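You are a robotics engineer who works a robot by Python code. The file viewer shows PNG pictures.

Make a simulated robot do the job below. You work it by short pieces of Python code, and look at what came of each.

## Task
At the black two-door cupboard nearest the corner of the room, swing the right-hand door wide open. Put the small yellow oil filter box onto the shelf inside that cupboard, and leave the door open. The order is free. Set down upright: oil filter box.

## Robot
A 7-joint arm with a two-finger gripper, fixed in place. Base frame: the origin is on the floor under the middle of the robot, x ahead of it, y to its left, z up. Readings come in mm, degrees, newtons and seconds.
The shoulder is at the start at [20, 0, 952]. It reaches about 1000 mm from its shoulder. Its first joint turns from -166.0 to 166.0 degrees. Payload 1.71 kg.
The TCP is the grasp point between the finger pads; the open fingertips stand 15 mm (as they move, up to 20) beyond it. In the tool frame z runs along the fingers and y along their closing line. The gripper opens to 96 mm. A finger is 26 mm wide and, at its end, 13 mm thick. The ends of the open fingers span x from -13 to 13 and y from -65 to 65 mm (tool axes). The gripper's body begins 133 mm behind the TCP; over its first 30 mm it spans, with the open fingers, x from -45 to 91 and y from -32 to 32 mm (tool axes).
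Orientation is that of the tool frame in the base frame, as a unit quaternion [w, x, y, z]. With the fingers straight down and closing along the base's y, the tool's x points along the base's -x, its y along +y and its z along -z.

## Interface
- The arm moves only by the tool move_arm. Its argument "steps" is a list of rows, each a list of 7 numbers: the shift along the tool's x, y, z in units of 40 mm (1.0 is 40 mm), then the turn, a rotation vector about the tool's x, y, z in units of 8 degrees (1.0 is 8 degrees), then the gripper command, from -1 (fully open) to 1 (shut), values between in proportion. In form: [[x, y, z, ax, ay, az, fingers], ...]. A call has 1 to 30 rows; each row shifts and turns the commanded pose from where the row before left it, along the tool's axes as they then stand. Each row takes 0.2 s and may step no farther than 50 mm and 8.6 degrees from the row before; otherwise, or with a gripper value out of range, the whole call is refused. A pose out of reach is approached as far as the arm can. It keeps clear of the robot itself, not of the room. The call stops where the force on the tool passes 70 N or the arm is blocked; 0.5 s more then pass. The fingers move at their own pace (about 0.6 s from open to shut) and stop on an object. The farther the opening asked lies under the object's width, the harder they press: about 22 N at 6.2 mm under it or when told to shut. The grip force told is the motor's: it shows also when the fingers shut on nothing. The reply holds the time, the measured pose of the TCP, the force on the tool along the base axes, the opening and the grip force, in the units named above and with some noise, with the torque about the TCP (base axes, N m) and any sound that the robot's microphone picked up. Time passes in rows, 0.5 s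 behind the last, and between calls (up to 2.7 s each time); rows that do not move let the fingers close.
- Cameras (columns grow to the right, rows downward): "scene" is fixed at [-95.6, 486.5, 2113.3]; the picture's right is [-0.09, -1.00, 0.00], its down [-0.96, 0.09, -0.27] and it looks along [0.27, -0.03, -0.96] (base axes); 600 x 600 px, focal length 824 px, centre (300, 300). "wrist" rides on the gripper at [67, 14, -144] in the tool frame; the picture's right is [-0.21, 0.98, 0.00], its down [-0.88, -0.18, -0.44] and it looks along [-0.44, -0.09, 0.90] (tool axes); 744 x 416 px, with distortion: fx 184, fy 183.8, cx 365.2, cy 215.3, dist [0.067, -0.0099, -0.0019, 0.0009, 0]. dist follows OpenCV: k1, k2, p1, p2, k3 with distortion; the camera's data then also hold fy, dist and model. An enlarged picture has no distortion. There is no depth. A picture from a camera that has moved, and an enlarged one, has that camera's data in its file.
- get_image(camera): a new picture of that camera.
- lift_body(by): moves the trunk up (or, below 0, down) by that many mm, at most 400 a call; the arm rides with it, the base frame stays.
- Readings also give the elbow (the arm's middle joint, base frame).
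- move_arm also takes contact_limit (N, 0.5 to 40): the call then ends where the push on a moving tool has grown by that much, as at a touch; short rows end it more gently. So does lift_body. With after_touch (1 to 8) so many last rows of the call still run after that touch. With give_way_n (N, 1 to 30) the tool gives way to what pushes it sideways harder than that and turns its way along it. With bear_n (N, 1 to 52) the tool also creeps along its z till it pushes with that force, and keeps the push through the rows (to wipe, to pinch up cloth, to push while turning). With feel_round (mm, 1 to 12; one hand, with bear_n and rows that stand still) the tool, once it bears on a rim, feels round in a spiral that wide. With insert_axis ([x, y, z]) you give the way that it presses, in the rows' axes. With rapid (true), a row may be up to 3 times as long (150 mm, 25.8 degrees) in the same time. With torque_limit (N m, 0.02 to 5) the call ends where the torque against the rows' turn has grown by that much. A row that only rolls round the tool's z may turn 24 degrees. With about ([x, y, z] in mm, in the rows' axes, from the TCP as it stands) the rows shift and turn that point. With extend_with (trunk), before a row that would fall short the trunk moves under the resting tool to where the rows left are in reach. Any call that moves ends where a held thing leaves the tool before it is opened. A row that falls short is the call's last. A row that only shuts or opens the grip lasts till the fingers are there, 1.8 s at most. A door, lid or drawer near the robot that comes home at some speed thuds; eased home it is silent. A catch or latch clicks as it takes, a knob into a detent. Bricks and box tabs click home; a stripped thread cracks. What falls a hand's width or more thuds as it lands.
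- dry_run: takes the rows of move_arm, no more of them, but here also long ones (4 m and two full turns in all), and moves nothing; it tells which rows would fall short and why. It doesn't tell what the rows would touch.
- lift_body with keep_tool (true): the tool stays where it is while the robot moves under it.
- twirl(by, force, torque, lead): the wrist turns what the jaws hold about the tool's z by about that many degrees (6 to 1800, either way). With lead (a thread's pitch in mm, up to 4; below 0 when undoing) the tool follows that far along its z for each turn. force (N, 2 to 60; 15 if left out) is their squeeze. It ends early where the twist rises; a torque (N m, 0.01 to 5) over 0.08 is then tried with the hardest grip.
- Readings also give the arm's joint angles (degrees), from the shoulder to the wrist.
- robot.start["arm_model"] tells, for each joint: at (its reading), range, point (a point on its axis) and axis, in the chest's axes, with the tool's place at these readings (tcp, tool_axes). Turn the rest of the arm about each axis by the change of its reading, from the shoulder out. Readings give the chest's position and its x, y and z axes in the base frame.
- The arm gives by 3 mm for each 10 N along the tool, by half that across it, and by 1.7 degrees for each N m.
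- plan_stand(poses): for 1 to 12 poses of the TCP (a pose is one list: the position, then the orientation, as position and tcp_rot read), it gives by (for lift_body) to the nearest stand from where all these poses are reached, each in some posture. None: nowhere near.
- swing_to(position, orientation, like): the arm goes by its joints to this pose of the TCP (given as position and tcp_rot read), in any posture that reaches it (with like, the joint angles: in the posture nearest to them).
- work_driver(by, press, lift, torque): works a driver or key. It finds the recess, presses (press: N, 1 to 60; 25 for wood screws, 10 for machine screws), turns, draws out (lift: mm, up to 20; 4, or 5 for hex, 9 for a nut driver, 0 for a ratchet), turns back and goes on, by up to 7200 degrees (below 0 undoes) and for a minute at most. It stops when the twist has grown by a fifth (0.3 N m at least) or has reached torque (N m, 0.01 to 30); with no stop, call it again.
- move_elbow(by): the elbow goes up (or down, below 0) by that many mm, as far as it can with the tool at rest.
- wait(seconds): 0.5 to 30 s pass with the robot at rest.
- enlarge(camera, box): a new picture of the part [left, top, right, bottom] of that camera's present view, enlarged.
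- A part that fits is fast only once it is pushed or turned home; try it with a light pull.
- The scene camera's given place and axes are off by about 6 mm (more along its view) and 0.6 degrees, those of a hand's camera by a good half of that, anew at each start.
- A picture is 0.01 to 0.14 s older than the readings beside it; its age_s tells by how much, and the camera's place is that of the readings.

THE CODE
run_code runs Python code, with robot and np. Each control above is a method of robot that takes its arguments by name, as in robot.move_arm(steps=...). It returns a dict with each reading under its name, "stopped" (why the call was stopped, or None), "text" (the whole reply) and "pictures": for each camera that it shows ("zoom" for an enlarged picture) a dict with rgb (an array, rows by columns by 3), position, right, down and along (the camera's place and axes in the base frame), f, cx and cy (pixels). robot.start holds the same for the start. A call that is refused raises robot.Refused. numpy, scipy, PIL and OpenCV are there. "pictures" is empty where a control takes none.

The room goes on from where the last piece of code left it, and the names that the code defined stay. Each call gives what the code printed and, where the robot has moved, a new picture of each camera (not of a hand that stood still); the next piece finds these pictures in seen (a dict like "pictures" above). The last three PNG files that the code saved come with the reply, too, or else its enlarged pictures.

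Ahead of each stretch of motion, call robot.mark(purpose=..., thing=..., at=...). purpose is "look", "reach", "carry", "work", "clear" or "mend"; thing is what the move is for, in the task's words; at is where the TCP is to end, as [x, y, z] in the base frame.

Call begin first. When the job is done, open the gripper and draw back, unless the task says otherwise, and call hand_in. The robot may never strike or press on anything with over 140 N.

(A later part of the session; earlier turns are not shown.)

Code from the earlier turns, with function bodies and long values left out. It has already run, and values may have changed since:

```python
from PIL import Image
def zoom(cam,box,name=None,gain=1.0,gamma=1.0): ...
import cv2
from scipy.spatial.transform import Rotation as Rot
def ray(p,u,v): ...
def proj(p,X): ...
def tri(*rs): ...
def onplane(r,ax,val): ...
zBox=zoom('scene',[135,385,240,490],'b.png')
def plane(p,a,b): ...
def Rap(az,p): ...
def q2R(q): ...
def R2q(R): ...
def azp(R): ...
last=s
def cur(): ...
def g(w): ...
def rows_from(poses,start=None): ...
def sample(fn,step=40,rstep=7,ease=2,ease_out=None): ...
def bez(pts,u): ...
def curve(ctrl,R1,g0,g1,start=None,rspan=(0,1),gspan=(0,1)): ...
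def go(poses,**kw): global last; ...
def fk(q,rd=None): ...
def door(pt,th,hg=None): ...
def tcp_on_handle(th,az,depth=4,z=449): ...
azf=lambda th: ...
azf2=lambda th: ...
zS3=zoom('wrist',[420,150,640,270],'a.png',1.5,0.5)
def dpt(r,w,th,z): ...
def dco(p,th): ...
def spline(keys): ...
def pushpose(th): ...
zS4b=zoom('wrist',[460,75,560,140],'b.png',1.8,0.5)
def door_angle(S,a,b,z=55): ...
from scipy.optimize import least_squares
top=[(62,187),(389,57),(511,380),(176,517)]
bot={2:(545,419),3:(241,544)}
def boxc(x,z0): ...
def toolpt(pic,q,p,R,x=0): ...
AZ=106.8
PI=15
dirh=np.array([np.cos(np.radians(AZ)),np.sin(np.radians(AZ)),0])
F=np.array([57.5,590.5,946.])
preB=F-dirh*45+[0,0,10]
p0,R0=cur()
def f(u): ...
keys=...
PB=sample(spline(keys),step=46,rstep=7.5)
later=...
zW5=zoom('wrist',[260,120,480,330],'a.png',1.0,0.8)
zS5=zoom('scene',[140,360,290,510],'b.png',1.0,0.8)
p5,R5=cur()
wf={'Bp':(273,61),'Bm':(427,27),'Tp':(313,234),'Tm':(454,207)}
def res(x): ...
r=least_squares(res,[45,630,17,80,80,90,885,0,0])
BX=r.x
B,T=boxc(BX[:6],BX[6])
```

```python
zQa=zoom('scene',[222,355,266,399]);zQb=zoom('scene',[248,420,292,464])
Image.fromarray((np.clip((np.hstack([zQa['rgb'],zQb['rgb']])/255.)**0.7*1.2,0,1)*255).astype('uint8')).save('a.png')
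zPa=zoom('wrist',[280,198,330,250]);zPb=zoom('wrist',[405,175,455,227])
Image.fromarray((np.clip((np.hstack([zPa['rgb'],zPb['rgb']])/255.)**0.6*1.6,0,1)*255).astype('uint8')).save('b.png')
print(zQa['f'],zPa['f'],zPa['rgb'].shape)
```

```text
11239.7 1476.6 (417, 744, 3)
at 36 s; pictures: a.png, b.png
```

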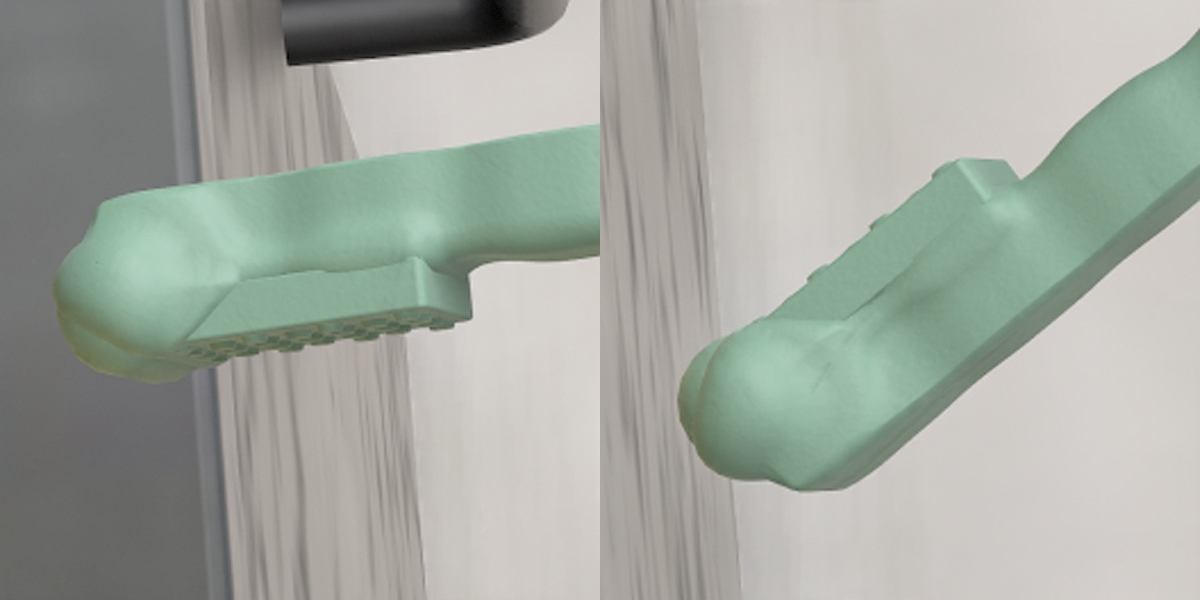

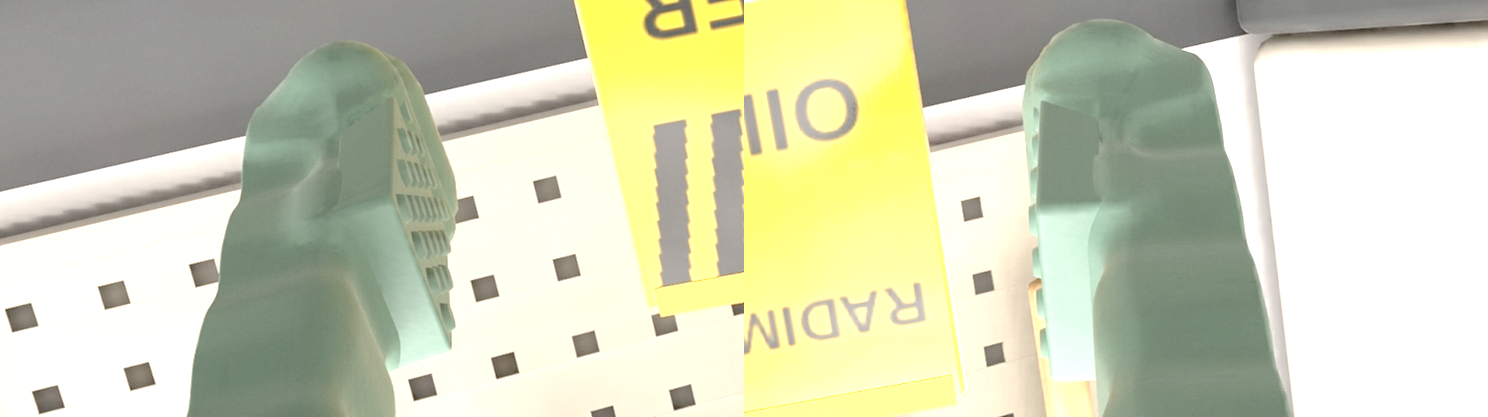

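```python
def camfix(pic,R,dt,dr):
    q=dict(pic);Q=Rot.from_rotvec(R.apply(np.radians(dr)))
    q['position']=np.array(pic['position'])+R.apply(dt)
    for k in ('right','down','along'): q[k]=Q.apply(pic[k])
    return q
def res(x):
    B,T=boxc(x[:6],x[6]);off=x[7:10];dt=x[10:13];dr=x[13:16];w,h,zr=x[16:19]
    tp=lambda v:p5+R5.apply(v)
    fx=lambda pic:camfix(pic,R5,dt,dr)
    return np.r_[(proj(zBox,T+off)-top).ravel()/3,(proj(zBox,B[[2,3]]+off)-[bot[2],bot[3]]).ravel()/3,
       (proj(fx(zW5),[B[1],B[2],T[1],T[2]])-list(wf.values())).ravel()/1.,
       (proj(zQa,[tp([-w,-h,zr])+off,tp([w,-h,zr])+off])-[(422,306),(472,318)]).ravel()/3,
       (proj(zQb,[tp([-w,h,zr])+off])-[(357,158)]).ravel()/3,
       (proj(fx(zPa),[tp([w,-h,zr]),tp([-w,-h,zr])])-[(392,196),(452,349)]).ravel()/3,
       (proj(fx(zPb),[tp([w,h,zr]),tp([-w,h,zr])])-[(292,208),(308,380)]).ravel()/3,
       off/10,dt/2.5,dr/0.35]
r=least_squares(res,[*BX[:7],4,-6,0,0,0,0,0,0,0,9,41,-24]);X=r.x
print('box',X[:7],'scene off',X[7:10],'wrist dt',X[10:13],'dr',X[13:16],'pad',X[16:]);print(r.fun)
B,T=boxc(X[:6],X[6]);print(R5.inv().apply(np.r_[B,T]-p5))
for pic,q in [(zQa,(53,295)),(zQa,(186,341)),(zQa,(150,383)),(zQb,(166,318))]:
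    o,d=ray(pic,*q);o=R5.inv().apply(o-X[7:10]-p5);d=R5.inv().apply(d);print(q,o+d*(0-o[0])/d[0],o+d*(-9-o[0])/d[0])
```

```text
box [ 42.6 636.9  16.8  83.2  83.3  98.3 892.3] scene off [ 4.1 -6.7 -3. ] wrist dt [-4.5 -0.5 -0.4] dr [-0.2 -0.2 -0. ] pad [  8.7  41.  -25. ]
[-0.1  0.1  0.1  0.1 -0.   0.5  0.7 -0.1 -0.1 -0.3 -0.8 -0.4 -0.4  0.2
 -0.5 -0.2  0.2 -1.   0.9  0.9  0.2 -0.3 -0.3  0.1  0.2  0.3 -0.1 -0.2
  0.2 -0.1  0.1  0.2 -0.3  0.2  0.4 -0.7 -0.3 -1.8 -0.2 -0.2 -0.5 -0.5
 -0.1]
[[ 25.6 -39.1 145.6]
 [ 47.  -39.3  65.1]
 [ 46.8  43.8  64.8]
 [ 25.4  44.1 145.3]
 [-69.4 -39.3 120.3]
 [-48.  -39.6  39.8]
 [-48.2  43.6  39.6]
 [-69.6  43.8 120. ]]
(53, 295) [  0.  -60.   13.8] [ -9.  -58.1  11.3]
(186, 341) [ -0.  -49.6   2.2] [ -9.  -47.8  -0.3]
(150, 383) [  0.  -47.1   7.4] [ -9.  -45.3   4.9]
(166, 318) [ 0.  46.9  2. ] [-9.  47.9 -0.5]
at 36 s; pictures: none, as the robot has not moved
```

```python
F=np.array([54.6,597.0,952.]);GB=F+dirh*11;Rg=Rap(AZ,8)
robot.mark(purpose='reach',thing='oil filter box',at=[float(x) for x in GB])
go(sample(curve([GB-dirh*35,GB],Rg,-1,-1,rspan=(0,0.7)),step=16,ease=1,ease_out=2))
zP6=zoom('wrist',[270,110,470,280],'a.png',1.1,0.7)
zQ6=zoom('scene',[140,370,260,490],'b.png',1.0,0.8)
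print(GB)
```

```text
t: 37.1
position: [49.8, 608.2, 949.7]
tcp_rot: [-0.39, 0.606, -0.452, -0.526]
contact_force: [0.2, -0.3, 0.1]
torque: [-0.01, 0.02, -0.01]
grip_width: 95.4
grasp_force: 0.1
joint angles: [-41.6, 34.8, 42.8, 131.9, -27.5, -52.6, -11.9]
elbow: [190.9, 188.3, 1261.6]
joints allow a turn about the tool's z of: [310.0, -180.0]
trunk travel left (down, up): [-32.0, 354.0]
chest position: [16.3, 0.1, 951.8]
chest axes: [[0.9999, 0.0, -0.0164], [0.0, 1.0, -0.0001], [0.0164, 0.0001, 0.9999]]
stopped None az/pitch/roll [106.7   8.2   0.2]
[ 51.4 607.5 952. ]
at 37 s; pictures: scene, wrist, a.png, b.png
```

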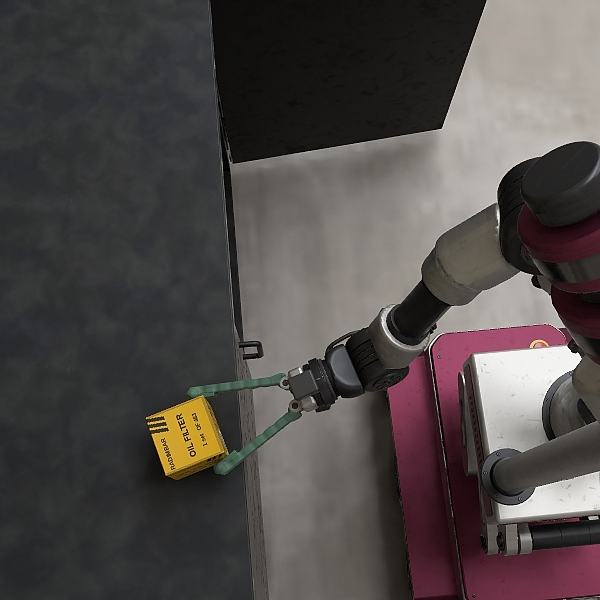

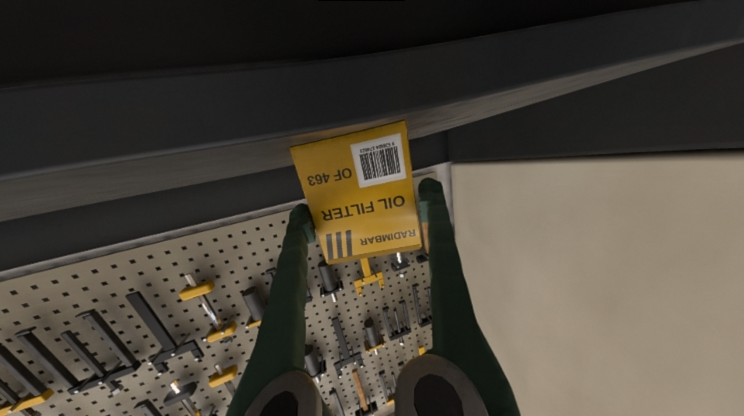

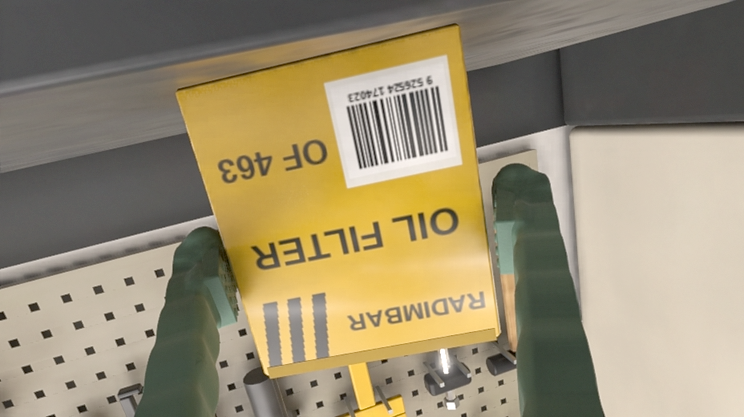

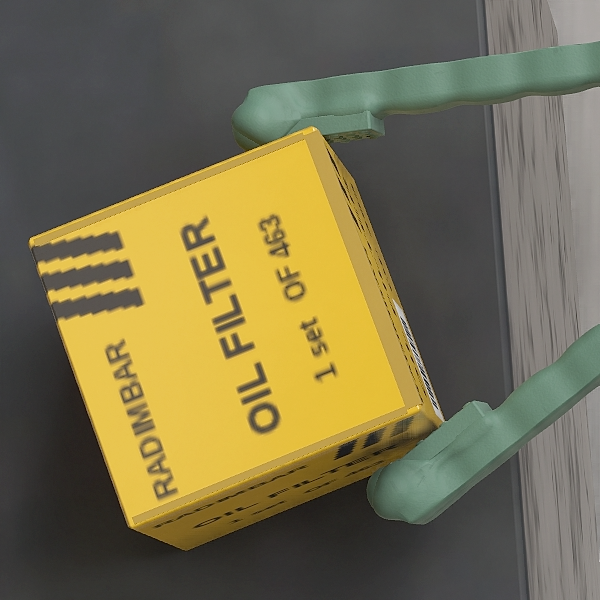

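```python
p6,R6=cur()
go([(p6,R6,1.0)])
print('---')
robot.mark(purpose='carry',thing='oil filter box',at=[455,675,511])
p7,R7=cur()
zP7=zoom('wrist',[270,110,470,280])
if 78<last['grip_width']<95.2:
    go([(p7+[0,0,dz],R7,1.0) for dz in (2,6,11,14,15)])
zP8=zoom('wrist',[270,110,470,280],'a.png',1.1,0.7)
zQ8=zoom('scene',[140,370,260,490],'b.png',1.0,0.8)
```

```text
t: 38.1
position: [49.8, 608.0, 949.7]
tcp_rot: [-0.391, 0.605, -0.453, -0.526]
contact_force: [0.5, 0.4, 0.2]
mean force: [0.73, 0.05, 0.37]
torque: [0.02, 0.01, -0.02]
grip_width: 91.9
grasp_force: 21.9
joint angles: [-41.6, 34.8, 42.8, 132.0, -27.5, -52.6, -11.9]
elbow: [190.9, 188.3, 1261.6]
joints allow a turn about the tool's z of: [310.0, -180.0]
trunk travel left (down, up): [-32.0, 354.0]
chest position: [16.4, 0.1, 951.8]
chest axes: [[0.9999, 0.0, -0.0166], [0.0, 1.0, -0.0001], [0.0166, 0.0001, 0.9999]]
stopped None az/pitch/roll [106.5   8.1   0.2]
---
t: 39.3
position: [49.5, 609.0, 964.4]
tcp_rot: [-0.388, 0.607, -0.453, -0.525]
contact_force: [0.2, 0.7, -3.3]
torque: [-0.09, 0.02, 0.01]
grip_width: 91.9
grasp_force: 21.3
joint angles: [-40.7, 32.5, 43.9, 131.5, -27.6, -50.4, -9.8]
elbow: [182.8, 176.5, 1274.3]
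joints allow a turn about the tool's z of: [310.0, -180.0]
trunk travel left (down, up): [-32.0, 354.0]
chest position: [16.3, 0.3, 951.8]
chest axes: [[0.9999, 0.0, -0.0165], [0.0, 1.0, -0.0003], [0.0165, 0.0003, 0.9999]]
stopped None az/pitch/roll [106.8   8.5   0.3]
at 39 s; pictures: scene, wrist, a.png, b.png
```

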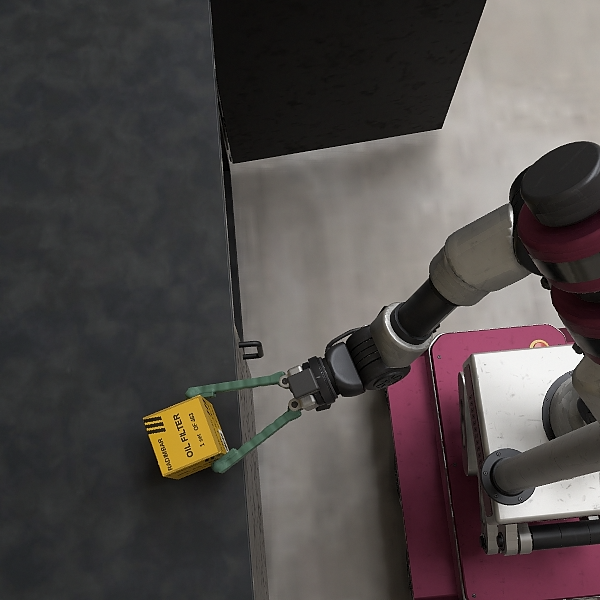

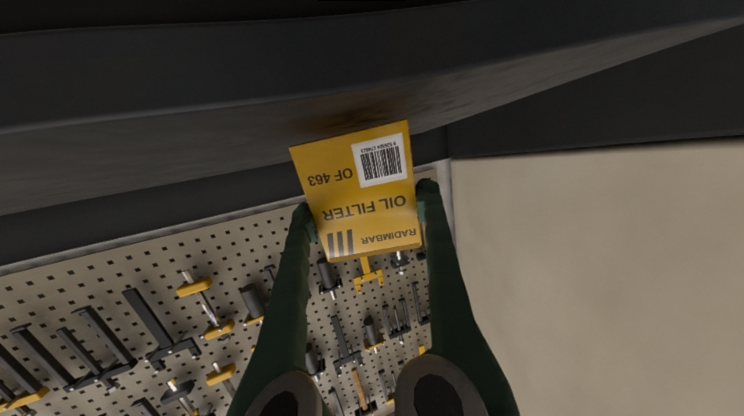

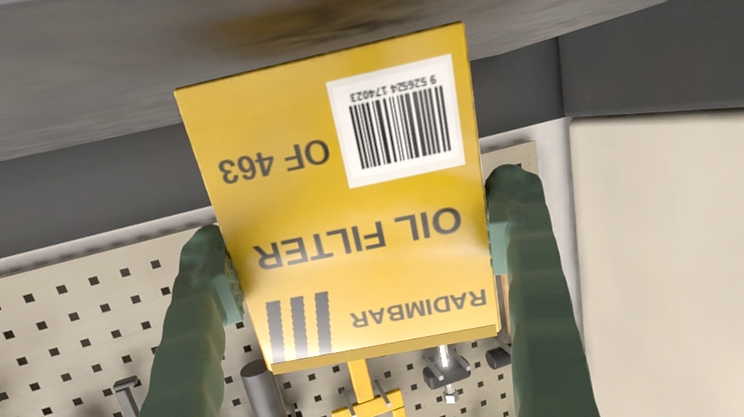

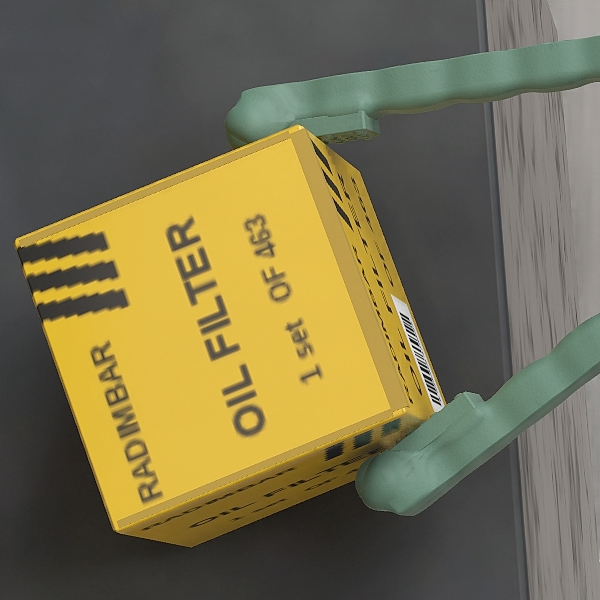

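```python
def ycorners(pic):
    im=pic['rgb'].astype(float);m=((im[...,0]-im[...,2])>45)&(im[...,0]>70)
    return m
def flow(a,b,pts):
    ga=cv2.cvtColor(a['rgb'],cv2.COLOR_RGB2GRAY);gb=cv2.cvtColor(b['rgb'],cv2.COLOR_RGB2GRAY)
    q,st,e=cv2.calcOpticalFlowPyrLK(ga,gb,pts.astype('float32').reshape(-1,1,2),None,winSize=(21,21),maxLevel=2)
    return q[:,0],st[:,0]
mask=np.zeros(zP6['rgb'].shape[:2],'uint8');cv2.fillPoly(mask,[np.array([(200,105),(450,45),(490,320),(275,360)])],255)
fp=cv2.goodFeaturesToTrack(cv2.cvtColor(zP6['rgb'],cv2.COLOR_RGB2GRAY),80,0.05,8,mask=mask)[:,0]
# tool-frame camera of that enlarged view
cT=camfix(zP6,R6,X[10:13],X[13:16]);cT={**cT,'position':R6.inv().apply(cT['position']-p6),**{k:R6.inv().apply(cT[k]) for k in('right','down','along')}}
nT=R6.inv().apply(dirh);FT=R6.inv().apply(F-p6)
P3=[]
for q in fp:
    o,d=ray(cT,*q);P3.append(o+d*((FT-o)@nT)/(d@nT))
P3=np.array(P3)
def norm_img(p):
    gI=cv2.cvtColor(p['rgb'],cv2.COLOR_RGB2GRAY).astype('float32');m=cv2.GaussianBlur(gI,(0,0),9)
    return {'rgb':np.repeat(np.clip(128*gI/(m+2),0,255).astype('uint8')[...,None],3,2)}
def slip(pic):
    q,st=flow(norm_img(zP6),norm_img(pic),fp)
    r=least_squares(lambda x:(proj(cT,Rot.from_rotvec(np.radians(x[3:])).apply(P3-FT)+FT+x[:3])-q)[st>0].ravel(),np.zeros(6),loss='soft_l1')
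    return [round(float(v),2) for v in r.x],round(float(np.median(np.abs(r.fun))),2)
print('closed',slip(zP7));print('lifted',slip(zP8))
print('now',slip(zoom('wrist',[270,110,470,280])))
last=robot.wait(seconds=2);print(last['text'])
print('after',slip(zoom('wrist',[270,110,470,280],'a.png',1.1,0.7)))
```

```text
closed ([-0.11, 0.8, 0.51, 0.29, -0.01, -0.0], 0.01)
lifted ([-0.07, 0.79, 0.43, 0.28, 3.11, 0.02], 0.05)
now ([-0.07, 0.79, 0.43, 0.29, 3.11, 0.02], 0.05)
t: 41.3
position: [49.5, 609.0, 964.5]
tcp_rot: [-0.389, 0.606, -0.454, -0.525]
contact_force: [0.6, -0.3, -3.1]
mean force: [-0.02, -0.06, -3.16]
torque: [-0.07, -0.07, -0.01]
grip_width: 91.9
grasp_force: 21.1
joint angles: [-40.8, 32.5, 43.9, 131.5, -27.5, -50.5, -9.8]
elbow: [182.8, 176.5, 1274.3]
trunk travel left (down, up): [-32.0, 354.0]
chest position: [16.3, 0.3, 951.8]
chest axes: [[0.9999, 0.0, -0.0165], [0.0, 1.0, -0.0003], [0.0165, 0.0003, 0.9999]]
after ([-0.07, 0.8, 0.42, 0.32, 3.19, 0.02], 0.04)
at 41 s; pictures: scene, wrist, a.png
```

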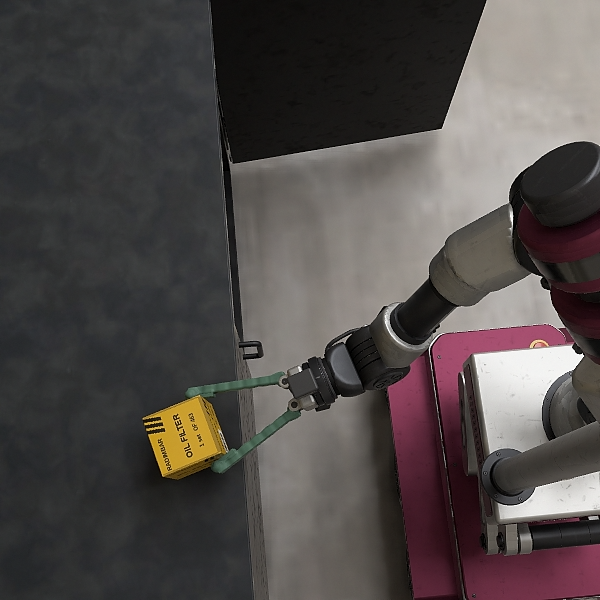

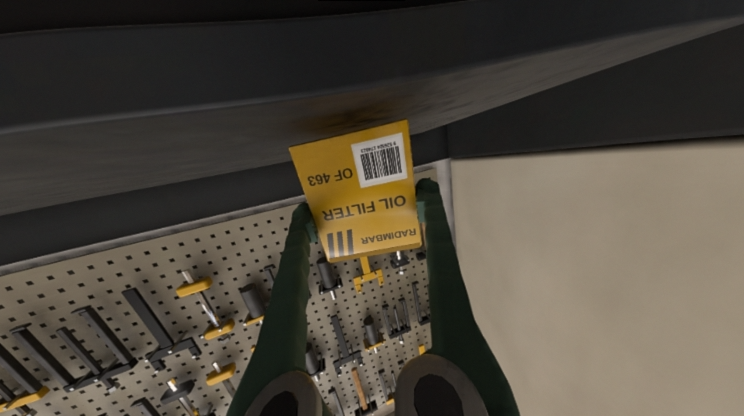

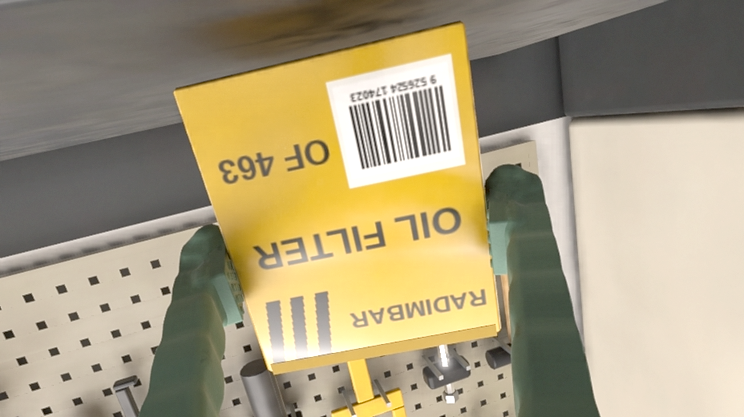

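```python
p0,R0=cur()
keys=[(p0,106.8,8.5,1),([130,575,978],102,5,1),([270,505,980],93,4.5,1),([385,448,935],85,4.5,1),([420,432,810],82,4.5,1),([422,440,660],82,4.5,1),([426,480,570],82,4.5,1),([432,535,542],82,4.5,1)]
PC=sample(spline(keys),step=36,ease=3)
Bc=R6.inv().apply(np.r_[B,T]-p6)
for p in PC:
    w=p[0]-p[1].apply([0,0,257]);c=p[0]+p[1].apply(Bc)
    print(p[0],azp(p[1]),'wrist d',round(np.linalg.norm(w-[20,0,952])),'box ymax',round(c[:,1].max()),'z',round(c[:,2].min()),round(c[:,2].max()))
Rp=Rap(82,4.5)
print(len(PC),robot.dry_run(steps=rows_from(PC+[([452,685,535],Rp,1),([452,685,500],Rp,1)]))['text'])
```

```text
[ 57.4 605.8 966. ] [106.3   8.    0. ] wrist d 381 box ymax 686 z 908 1007
[ 73.2 599.3 968.9] [105.4   7.1   0. ] wrist d 377 box ymax 680 z 911 1011
[ 96.8 589.5 973. ] [104.    5.9   0. ] wrist d 372 box ymax 671 z 915 1017
[128.3 575.8 977.8] [102.1   5.    0. ] wrist d 367 box ymax 657 z 920 1023
[159.5 561.2 981.2] [100.1   4.8  -0. ] wrist d 364 box ymax 642 z 923 1026
[190.5 545.9 983.1] [98.1  4.7 -0. ] wrist d 362 box ymax 626 z 925 1028
[221.3 530.1 983.2] [96.1  4.6 -0. ] wrist d 362 box ymax 609 z 925 1029
[252.  514.2 981.7] [94.1  4.5  0. ] wrist d 364 box ymax 592 z 923 1027
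[282.7 498.5 978.5] [92.2  4.5 -0. ] wrist d 368 box ymax 575 z 920 1024
[313.2 483.2 973.1] [90.1  4.5  0. ] wrist d 373 box ymax 558 z 915 1019
[343.1 468.4 963.9] [87.9  4.5 -0. ] wrist d 380 box ymax 545 z 906 1009
[370.8 454.8 948.4] [85.9  4.5  0. ] wrist d 388 box ymax 532 z 890 994
[392.9 444.3 924.2] [84.5  4.5 -0. ] wrist d 397 box ymax 522 z 866 970
[406.7 437.8 893.3] [83.4  4.5 -0. ] wrist d 403 box ymax 517 z 835 939
[414.6 434.3 859.8] [82.5  4.5  0. ] wrist d 410 box ymax 514 z 802 905
[418.8 432.5 825.5] [82.1  4.5  0. ] wrist d 419 box ymax 512 z 767 871
[421.  431.5 791. ] [82.   4.5 -0. ] wrist d 430 box ymax 511 z 733 836
[422.  431.3 756.4] [82.   4.5 -0. ] wrist d 443 box ymax 511 z 698 802
[422.1 432.5 721.8] [82.   4.5 -0. ] wrist d 459 box ymax 512 z 664 767
[422.  435.7 687.3] [82.   4.5 -0. ] wrist d 477 box ymax 515 z 629 733
[422.1 441.3 653.2] [82.   4.5 -0. ] wrist d 497 box ymax 521 z 595 699
[422.8 450.  619.7] [82.   4.5 -0. ] wrist d 520 box ymax 530 z 561 665
[424.3 464.5 588.4] [82.   4.5 -0. ] wrist d 546 box ymax 544 z 530 634
[426.9 488.2 563.6] [82.   4.5 -0. ] wrist d 573 box ymax 568 z 505 609
[429.4 510.9 551.4] [82.   4.5 -0. ] wrist d 592 box ymax 591 z 493 597
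[431.1 526.9 545. ] [82.   4.5 -0. ] wrist d 604 box ymax 606 z 487 590
[432. 535. 542.] [82.   4.5 -0. ] wrist d 611 box ymax 615 z 484 588
27 every row is in reach
at 41 s; pictures: scene, wrist
```

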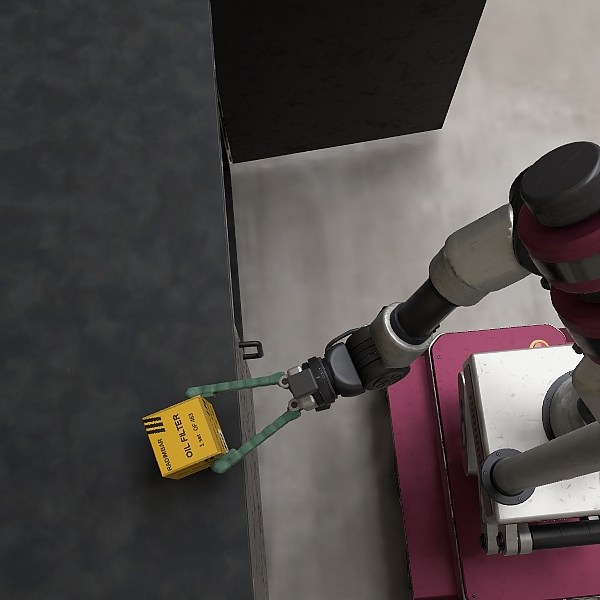

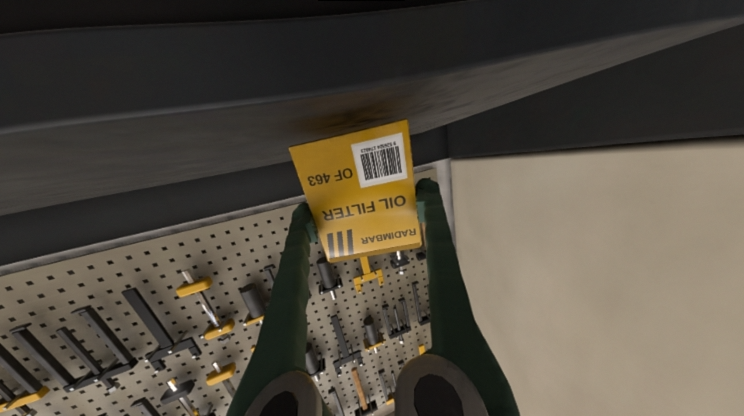

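```python
robot.mark(purpose='carry',thing='oil filter box',at=[452,685,509])
go(PC)
print('slip',slip(zoom('wrist',[270,110,470,280])))
W9=robot.get_image(camera='wrist')['pictures']['wrist']
z9=zoom('wrist',[170,30,570,260],'a.png',1.5,0.55)
```

```text
t: 47.9
position: [436.2, 537.8, 544.9]
tcp_rot: [0.514, -0.48, 0.554, 0.446]
contact_force: [-0.3, -0.1, -2.7]
torque: [-0.14, -0.02, 0.02]
grip_width: 91.6
grasp_force: 21.8
joint angles: [-19.0, 95.1, 23.4, 84.2, -62.6, -64.7, -11.2]
elbow: [391.5, 144.8, 882.7]
joints allow a turn about the tool's z of: [190.0, -230.0]
trunk travel left (down, up): [-32.0, 354.0]
chest position: [16.6, 0.3, 951.3]
chest axes: [[0.9999, 0.0, -0.0168], [0.0, 1.0, -0.0003], [0.0168, 0.0003, 0.9999]]
stopped None az/pitch/roll [81.9  4.3  0. ]
slip ([-0.1, 0.8, 0.48, 0.38, 3.91, 0.03], 0.06)
at 48 s; pictures: scene, wrist, a.png
```

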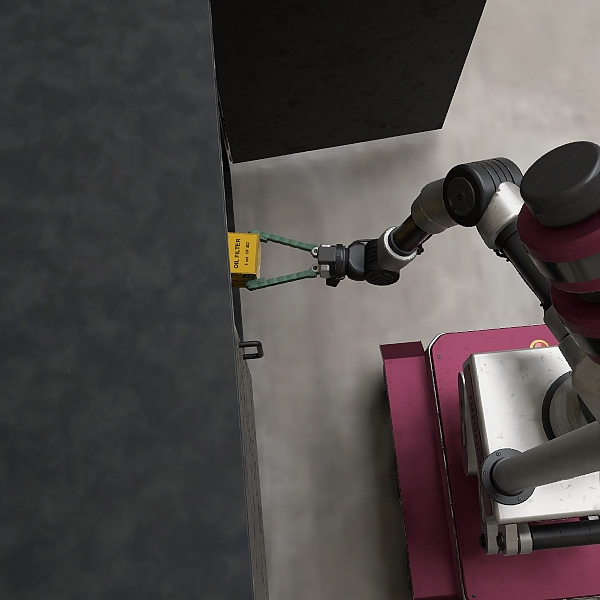

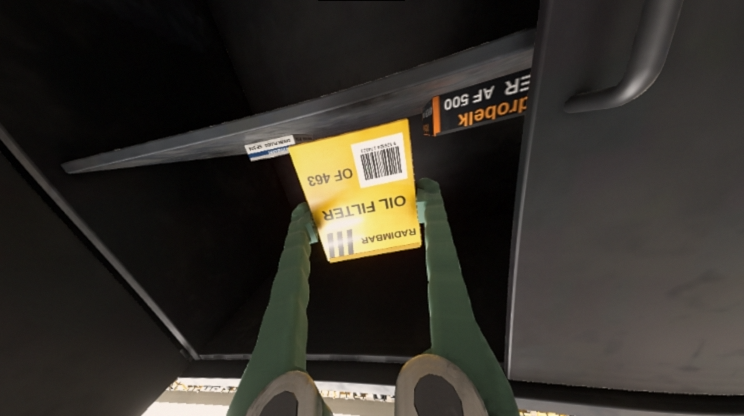

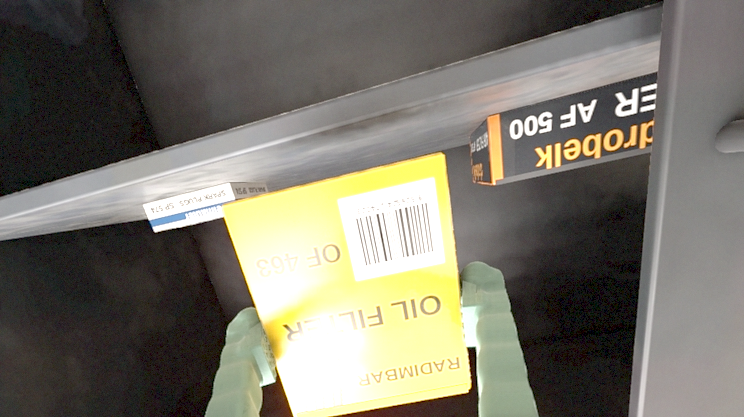

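```python
p9,R9=cur()
R3=q2R([0.395,-0.456,0.761,0.237]);R4=q2R([0.501,-0.241,0.818,0.149])
cf=lambda pic,R:camfix(pic,R,X[10:13],X[13:16])
sp=tri(ray(cf(zS4b,R4),415,104),ray(cf(z9,R9),229,183));af=tri(ray(cf(zS3,R3),452,196),ray(cf(z9,R9),487,117))
print('spark',sp,'air filter',af)
assert 445<sp[0][2]<462 and sp[0][0]>545 and af[0][0]<385
Rp=Rap(82,4.2);zt=sp[0][2]+57.5
PL=np.array([455,685,zt+9])
go(sample(curve([[452,665,545],PL+[0,0,14],PL],Rp,1,1),step=26,ease=2,ease_out=3))
p,R=cur()
go([(np.array([p[0],p[1],z]),R,1.0) for z in np.arange(p[2]-1.3,zt-8,-1.3)],contact_limit=2.5)
print('slip',slip(zoom('wrist',[270,110,470,280])))
z10=zoom('wrist',[220,60,520,280],'a.png',1.2,0.6)
```

```text
spark (array([580.9, 732.7, 460.4]), [0.2, 0.2]) air filter (array([341.1, 744.2, 458.8]), [0.8, 0.8])
t: 50.0
position: [453.7, 683.3, 524.8]
tcp_rot: [0.513, -0.485, 0.551, 0.446]
contact_force: [-0.2, -0.5, -2.8]
torque: [-0.1, 0.02, 0.01]
grip_width: 91.6
grasp_force: 21.7
joint angles: [-35.3, 104.9, 27.4, 49.5, -62.9, -51.4, 5.6]
elbow: [319.9, 236.2, 815.2]
joints allow a turn about the tool's z of: [160.0, -220.0]
trunk travel left (down, up): [-32.0, 354.0]
chest position: [16.6, 0.4, 951.3]
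chest axes: [[0.9999, 0.0, -0.0168], [0.0, 1.0, -0.0004], [0.0168, 0.0004, 0.9999]]
stopped None az/pitch/roll [82.4  4.4 -0.4]
t: 52.7
position: [451.9, 684.9, 515.3]
tcp_rot: [0.512, -0.484, 0.549, 0.449]
contact_force: [0.2, 0.8, -2.8]
torque: [-0.03, 0.05, -0.06]
grip_width: 91.6
grasp_force: 22.1
joint angles: [-36.2, 106.8, 27.1, 46.4, -63.6, -51.6, 7.2]
elbow: [313.1, 236.7, 801.1]
joints allow a turn about the tool's z of: [160.0, -220.0]
trunk travel left (down, up): [-31.0, 355.0]
chest position: [16.5, 0.3, 951.3]
chest axes: [[0.9999, 0.0, -0.0168], [0.0, 1.0, -0.0003], [0.0168, 0.0003, 0.9999]]
stopped in row 11: the force on the tool changed by as much as was asked; the commanded pose now lies on the row's line, as far along as the tool got
stopped stopped in row 11: the force on the tool changed by as much as was asked; the commanded pose now lies on the row's line, as far along as the tool got az/pitch/roll [82.7  4.1 -0.1]
slip ([-0.1, 0.79, 0.52, 0.54, 4.07, 0.07], 0.09)
at 53 s; pictures: scene, wrist, a.png
```

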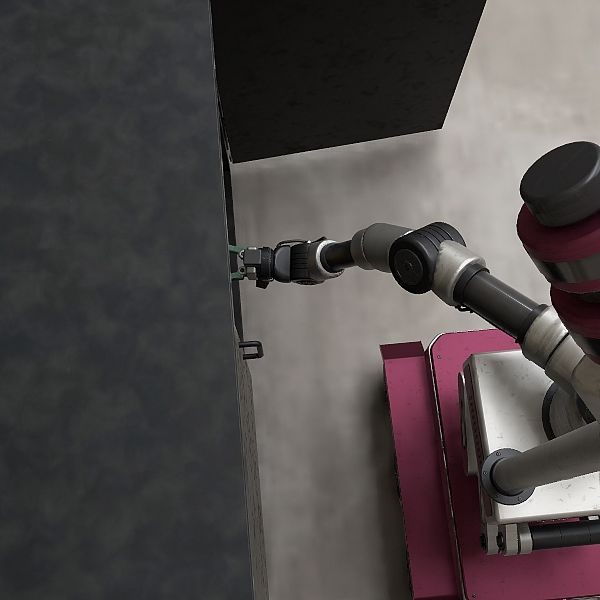

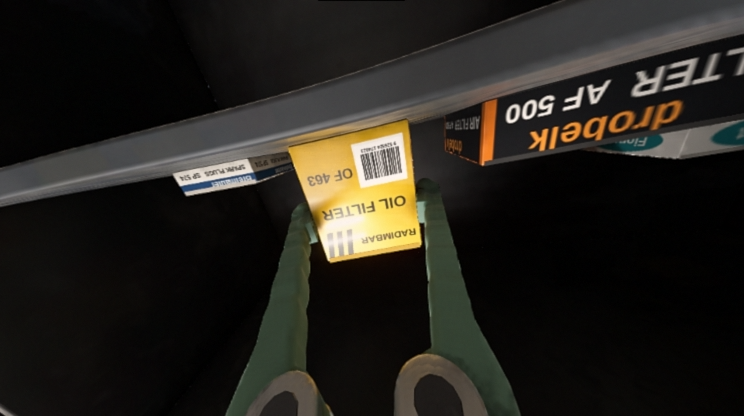

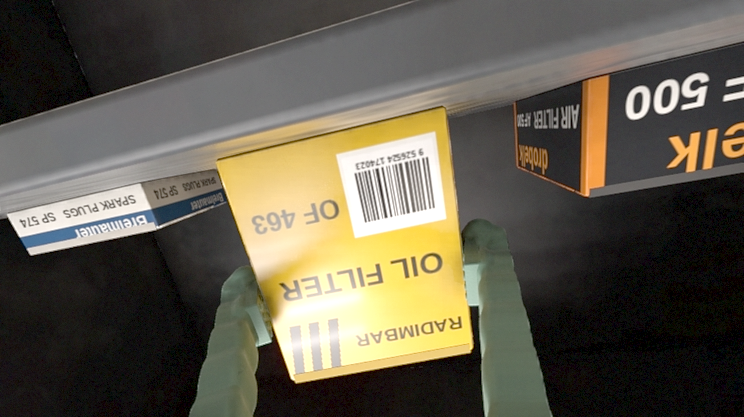

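```python
p,R=cur()
go([(p-[0,0,0.6],R,1.0),(p-[0,0,1.2],R,1.0)])
if last['contact_force'][2]>-1.8:
    p,R=cur();back=np.array([-np.cos(np.radians(82.7)),-np.sin(np.radians(82.7)),0])
    END=p+back*215+[0,0,40]
    robot.mark(purpose='clear',thing='oil filter box',at=[float(x) for x in END])
    go([(p,R,-1.0)])
print('slip',slip(zoom('wrist',[270,110,470,280],'a.png')))
```

```text
t: 53.2
position: [451.8, 685.3, 515.2]
tcp_rot: [0.514, -0.482, 0.549, 0.45]
contact_force: [0.0, 1.3, 0.9]
torque: [-0.02, 0.14, -0.01]
grip_width: 91.6
grasp_force: 21.3
joint angles: [-36.3, 107.0, 27.2, 46.1, -63.6, -51.7, 7.4]
elbow: [312.2, 237.0, 801.1]
joints allow a turn about the tool's z of: [160.0, -220.0]
trunk travel left (down, up): [-31.0, 355.0]
chest position: [16.5, 0.2, 951.3]
chest axes: [[0.9999, 0.0, -0.0167], [0.0, 1.0, -0.0001], [0.0167, 0.0001, 0.9999]]
stopped None az/pitch/roll [82.5  3.8 -0.1]
t: 53.8
position: [452.0, 684.3, 514.6]
tcp_rot: [0.513, -0.481, 0.551, 0.449]
contact_force: [0.2, -0.1, 1.2]
mean force: [0.11, 0.6, 0.27]
torque: [0.01, -0.01, 0.0]
grip_width: 96.1
grasp_force: 0.1
joint angles: [-36.3, 107.1, 27.1, 46.0, -63.7, -51.7, 7.5]
elbow: [312.7, 234.2, 799.4]
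joints allow a turn about the tool's z of: [160.0, -220.0]
trunk travel left (down, up): [-31.0, 355.0]
chest position: [16.4, 0.1, 951.3]
chest axes: [[0.9999, 0.0, -0.0166], [0.0, 1.0, -0.0001], [0.0166, 0.0001, 0.9999]]
stopped None az/pitch/roll [82.3  4.   0.1]
slip ([-0.88, 0.64, 1.01, 0.52, 4.15, 0.16], 0.06)
at 54 s; pictures: scene, wrist, a.png
```

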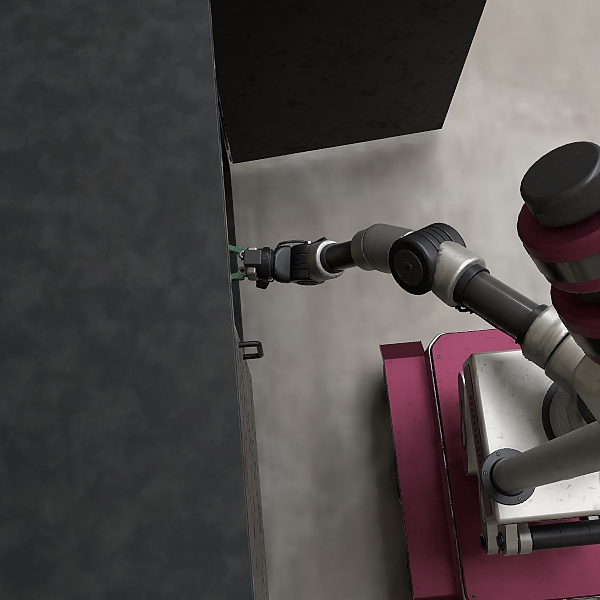

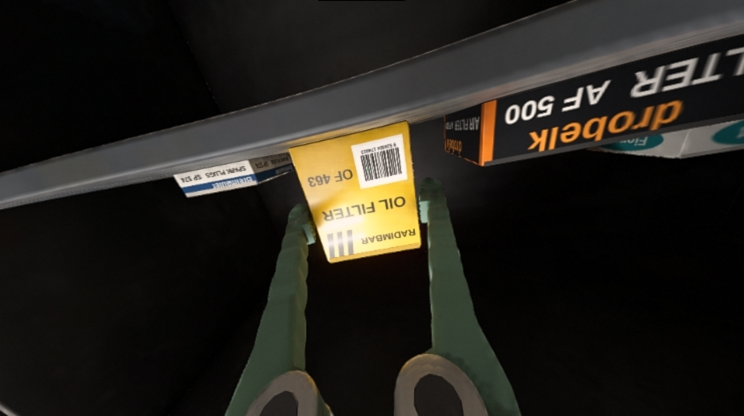

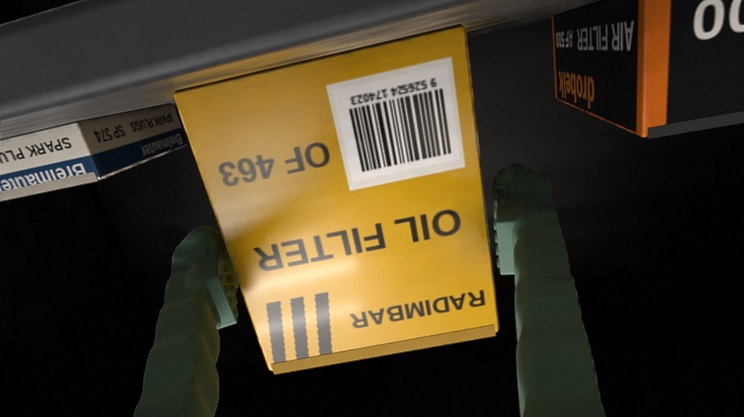

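```python
p,R=cur();END=p+back*225+[0,0,55]
robot.mark(purpose='clear',thing='oil filter box',at=[float(x) for x in END])
P=sample(curve([p+back*70,p+back*150,END],Rap(82.3,10),-1,-1,rspan=(0.3,1)),step=30,ease=3,ease_out=2)
print(robot.dry_run(steps=rows_from(P))['text'])
go(P)
z11=zoom('wrist',[220,60,520,230],'a.png',1.3,0.6)
```

```text
every row is in reach
t: 56.5
position: [423.2, 460.8, 570.1]
tcp_rot: [0.484, -0.505, 0.578, 0.421]
contact_force: [-0.1, 0.6, -0.1]
torque: [-0.01, 0.01, -0.02]
grip_width: 96.1
grasp_force: 0.0
joint angles: [-13.2, 85.9, 18.8, 101.3, -61.8, -65.9, -15.9]
elbow: [410.9, 106.2, 948.4]
joints allow a turn about the tool's z of: [200.0, -230.0]
trunk travel left (down, up): [-31.0, 355.0]
chest position: [16.4, 0.1, 951.3]
chest axes: [[0.9999, 0.0, -0.0166], [0.0, 1.0, -0.0001], [0.0166, 0.0001, 0.9999]]
stopped None az/pitch/roll [82.2 10.2 -0.1]
at 57 s; pictures: scene, wrist, a.png
```

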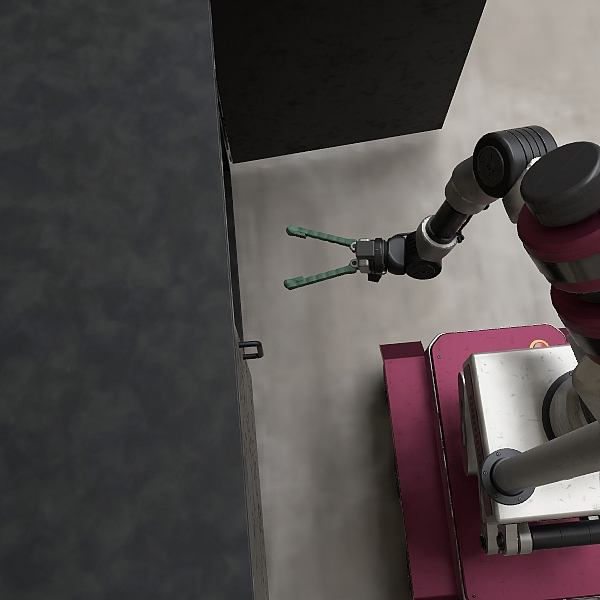

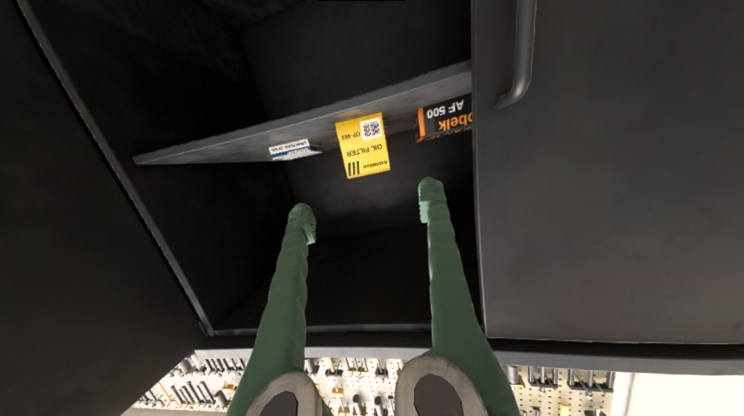

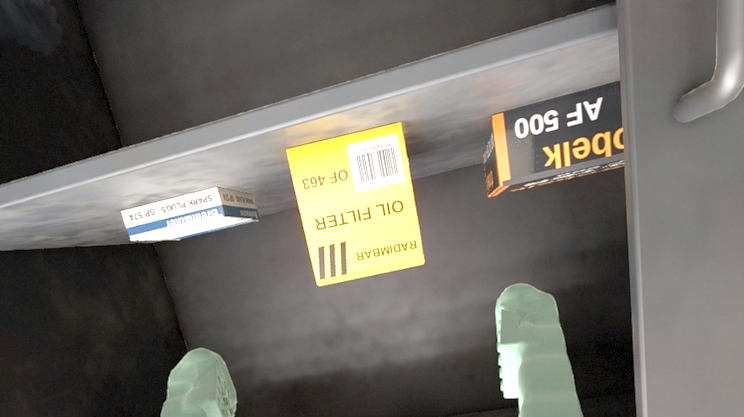

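Request:
hand_in()

```text
Handed in.
```

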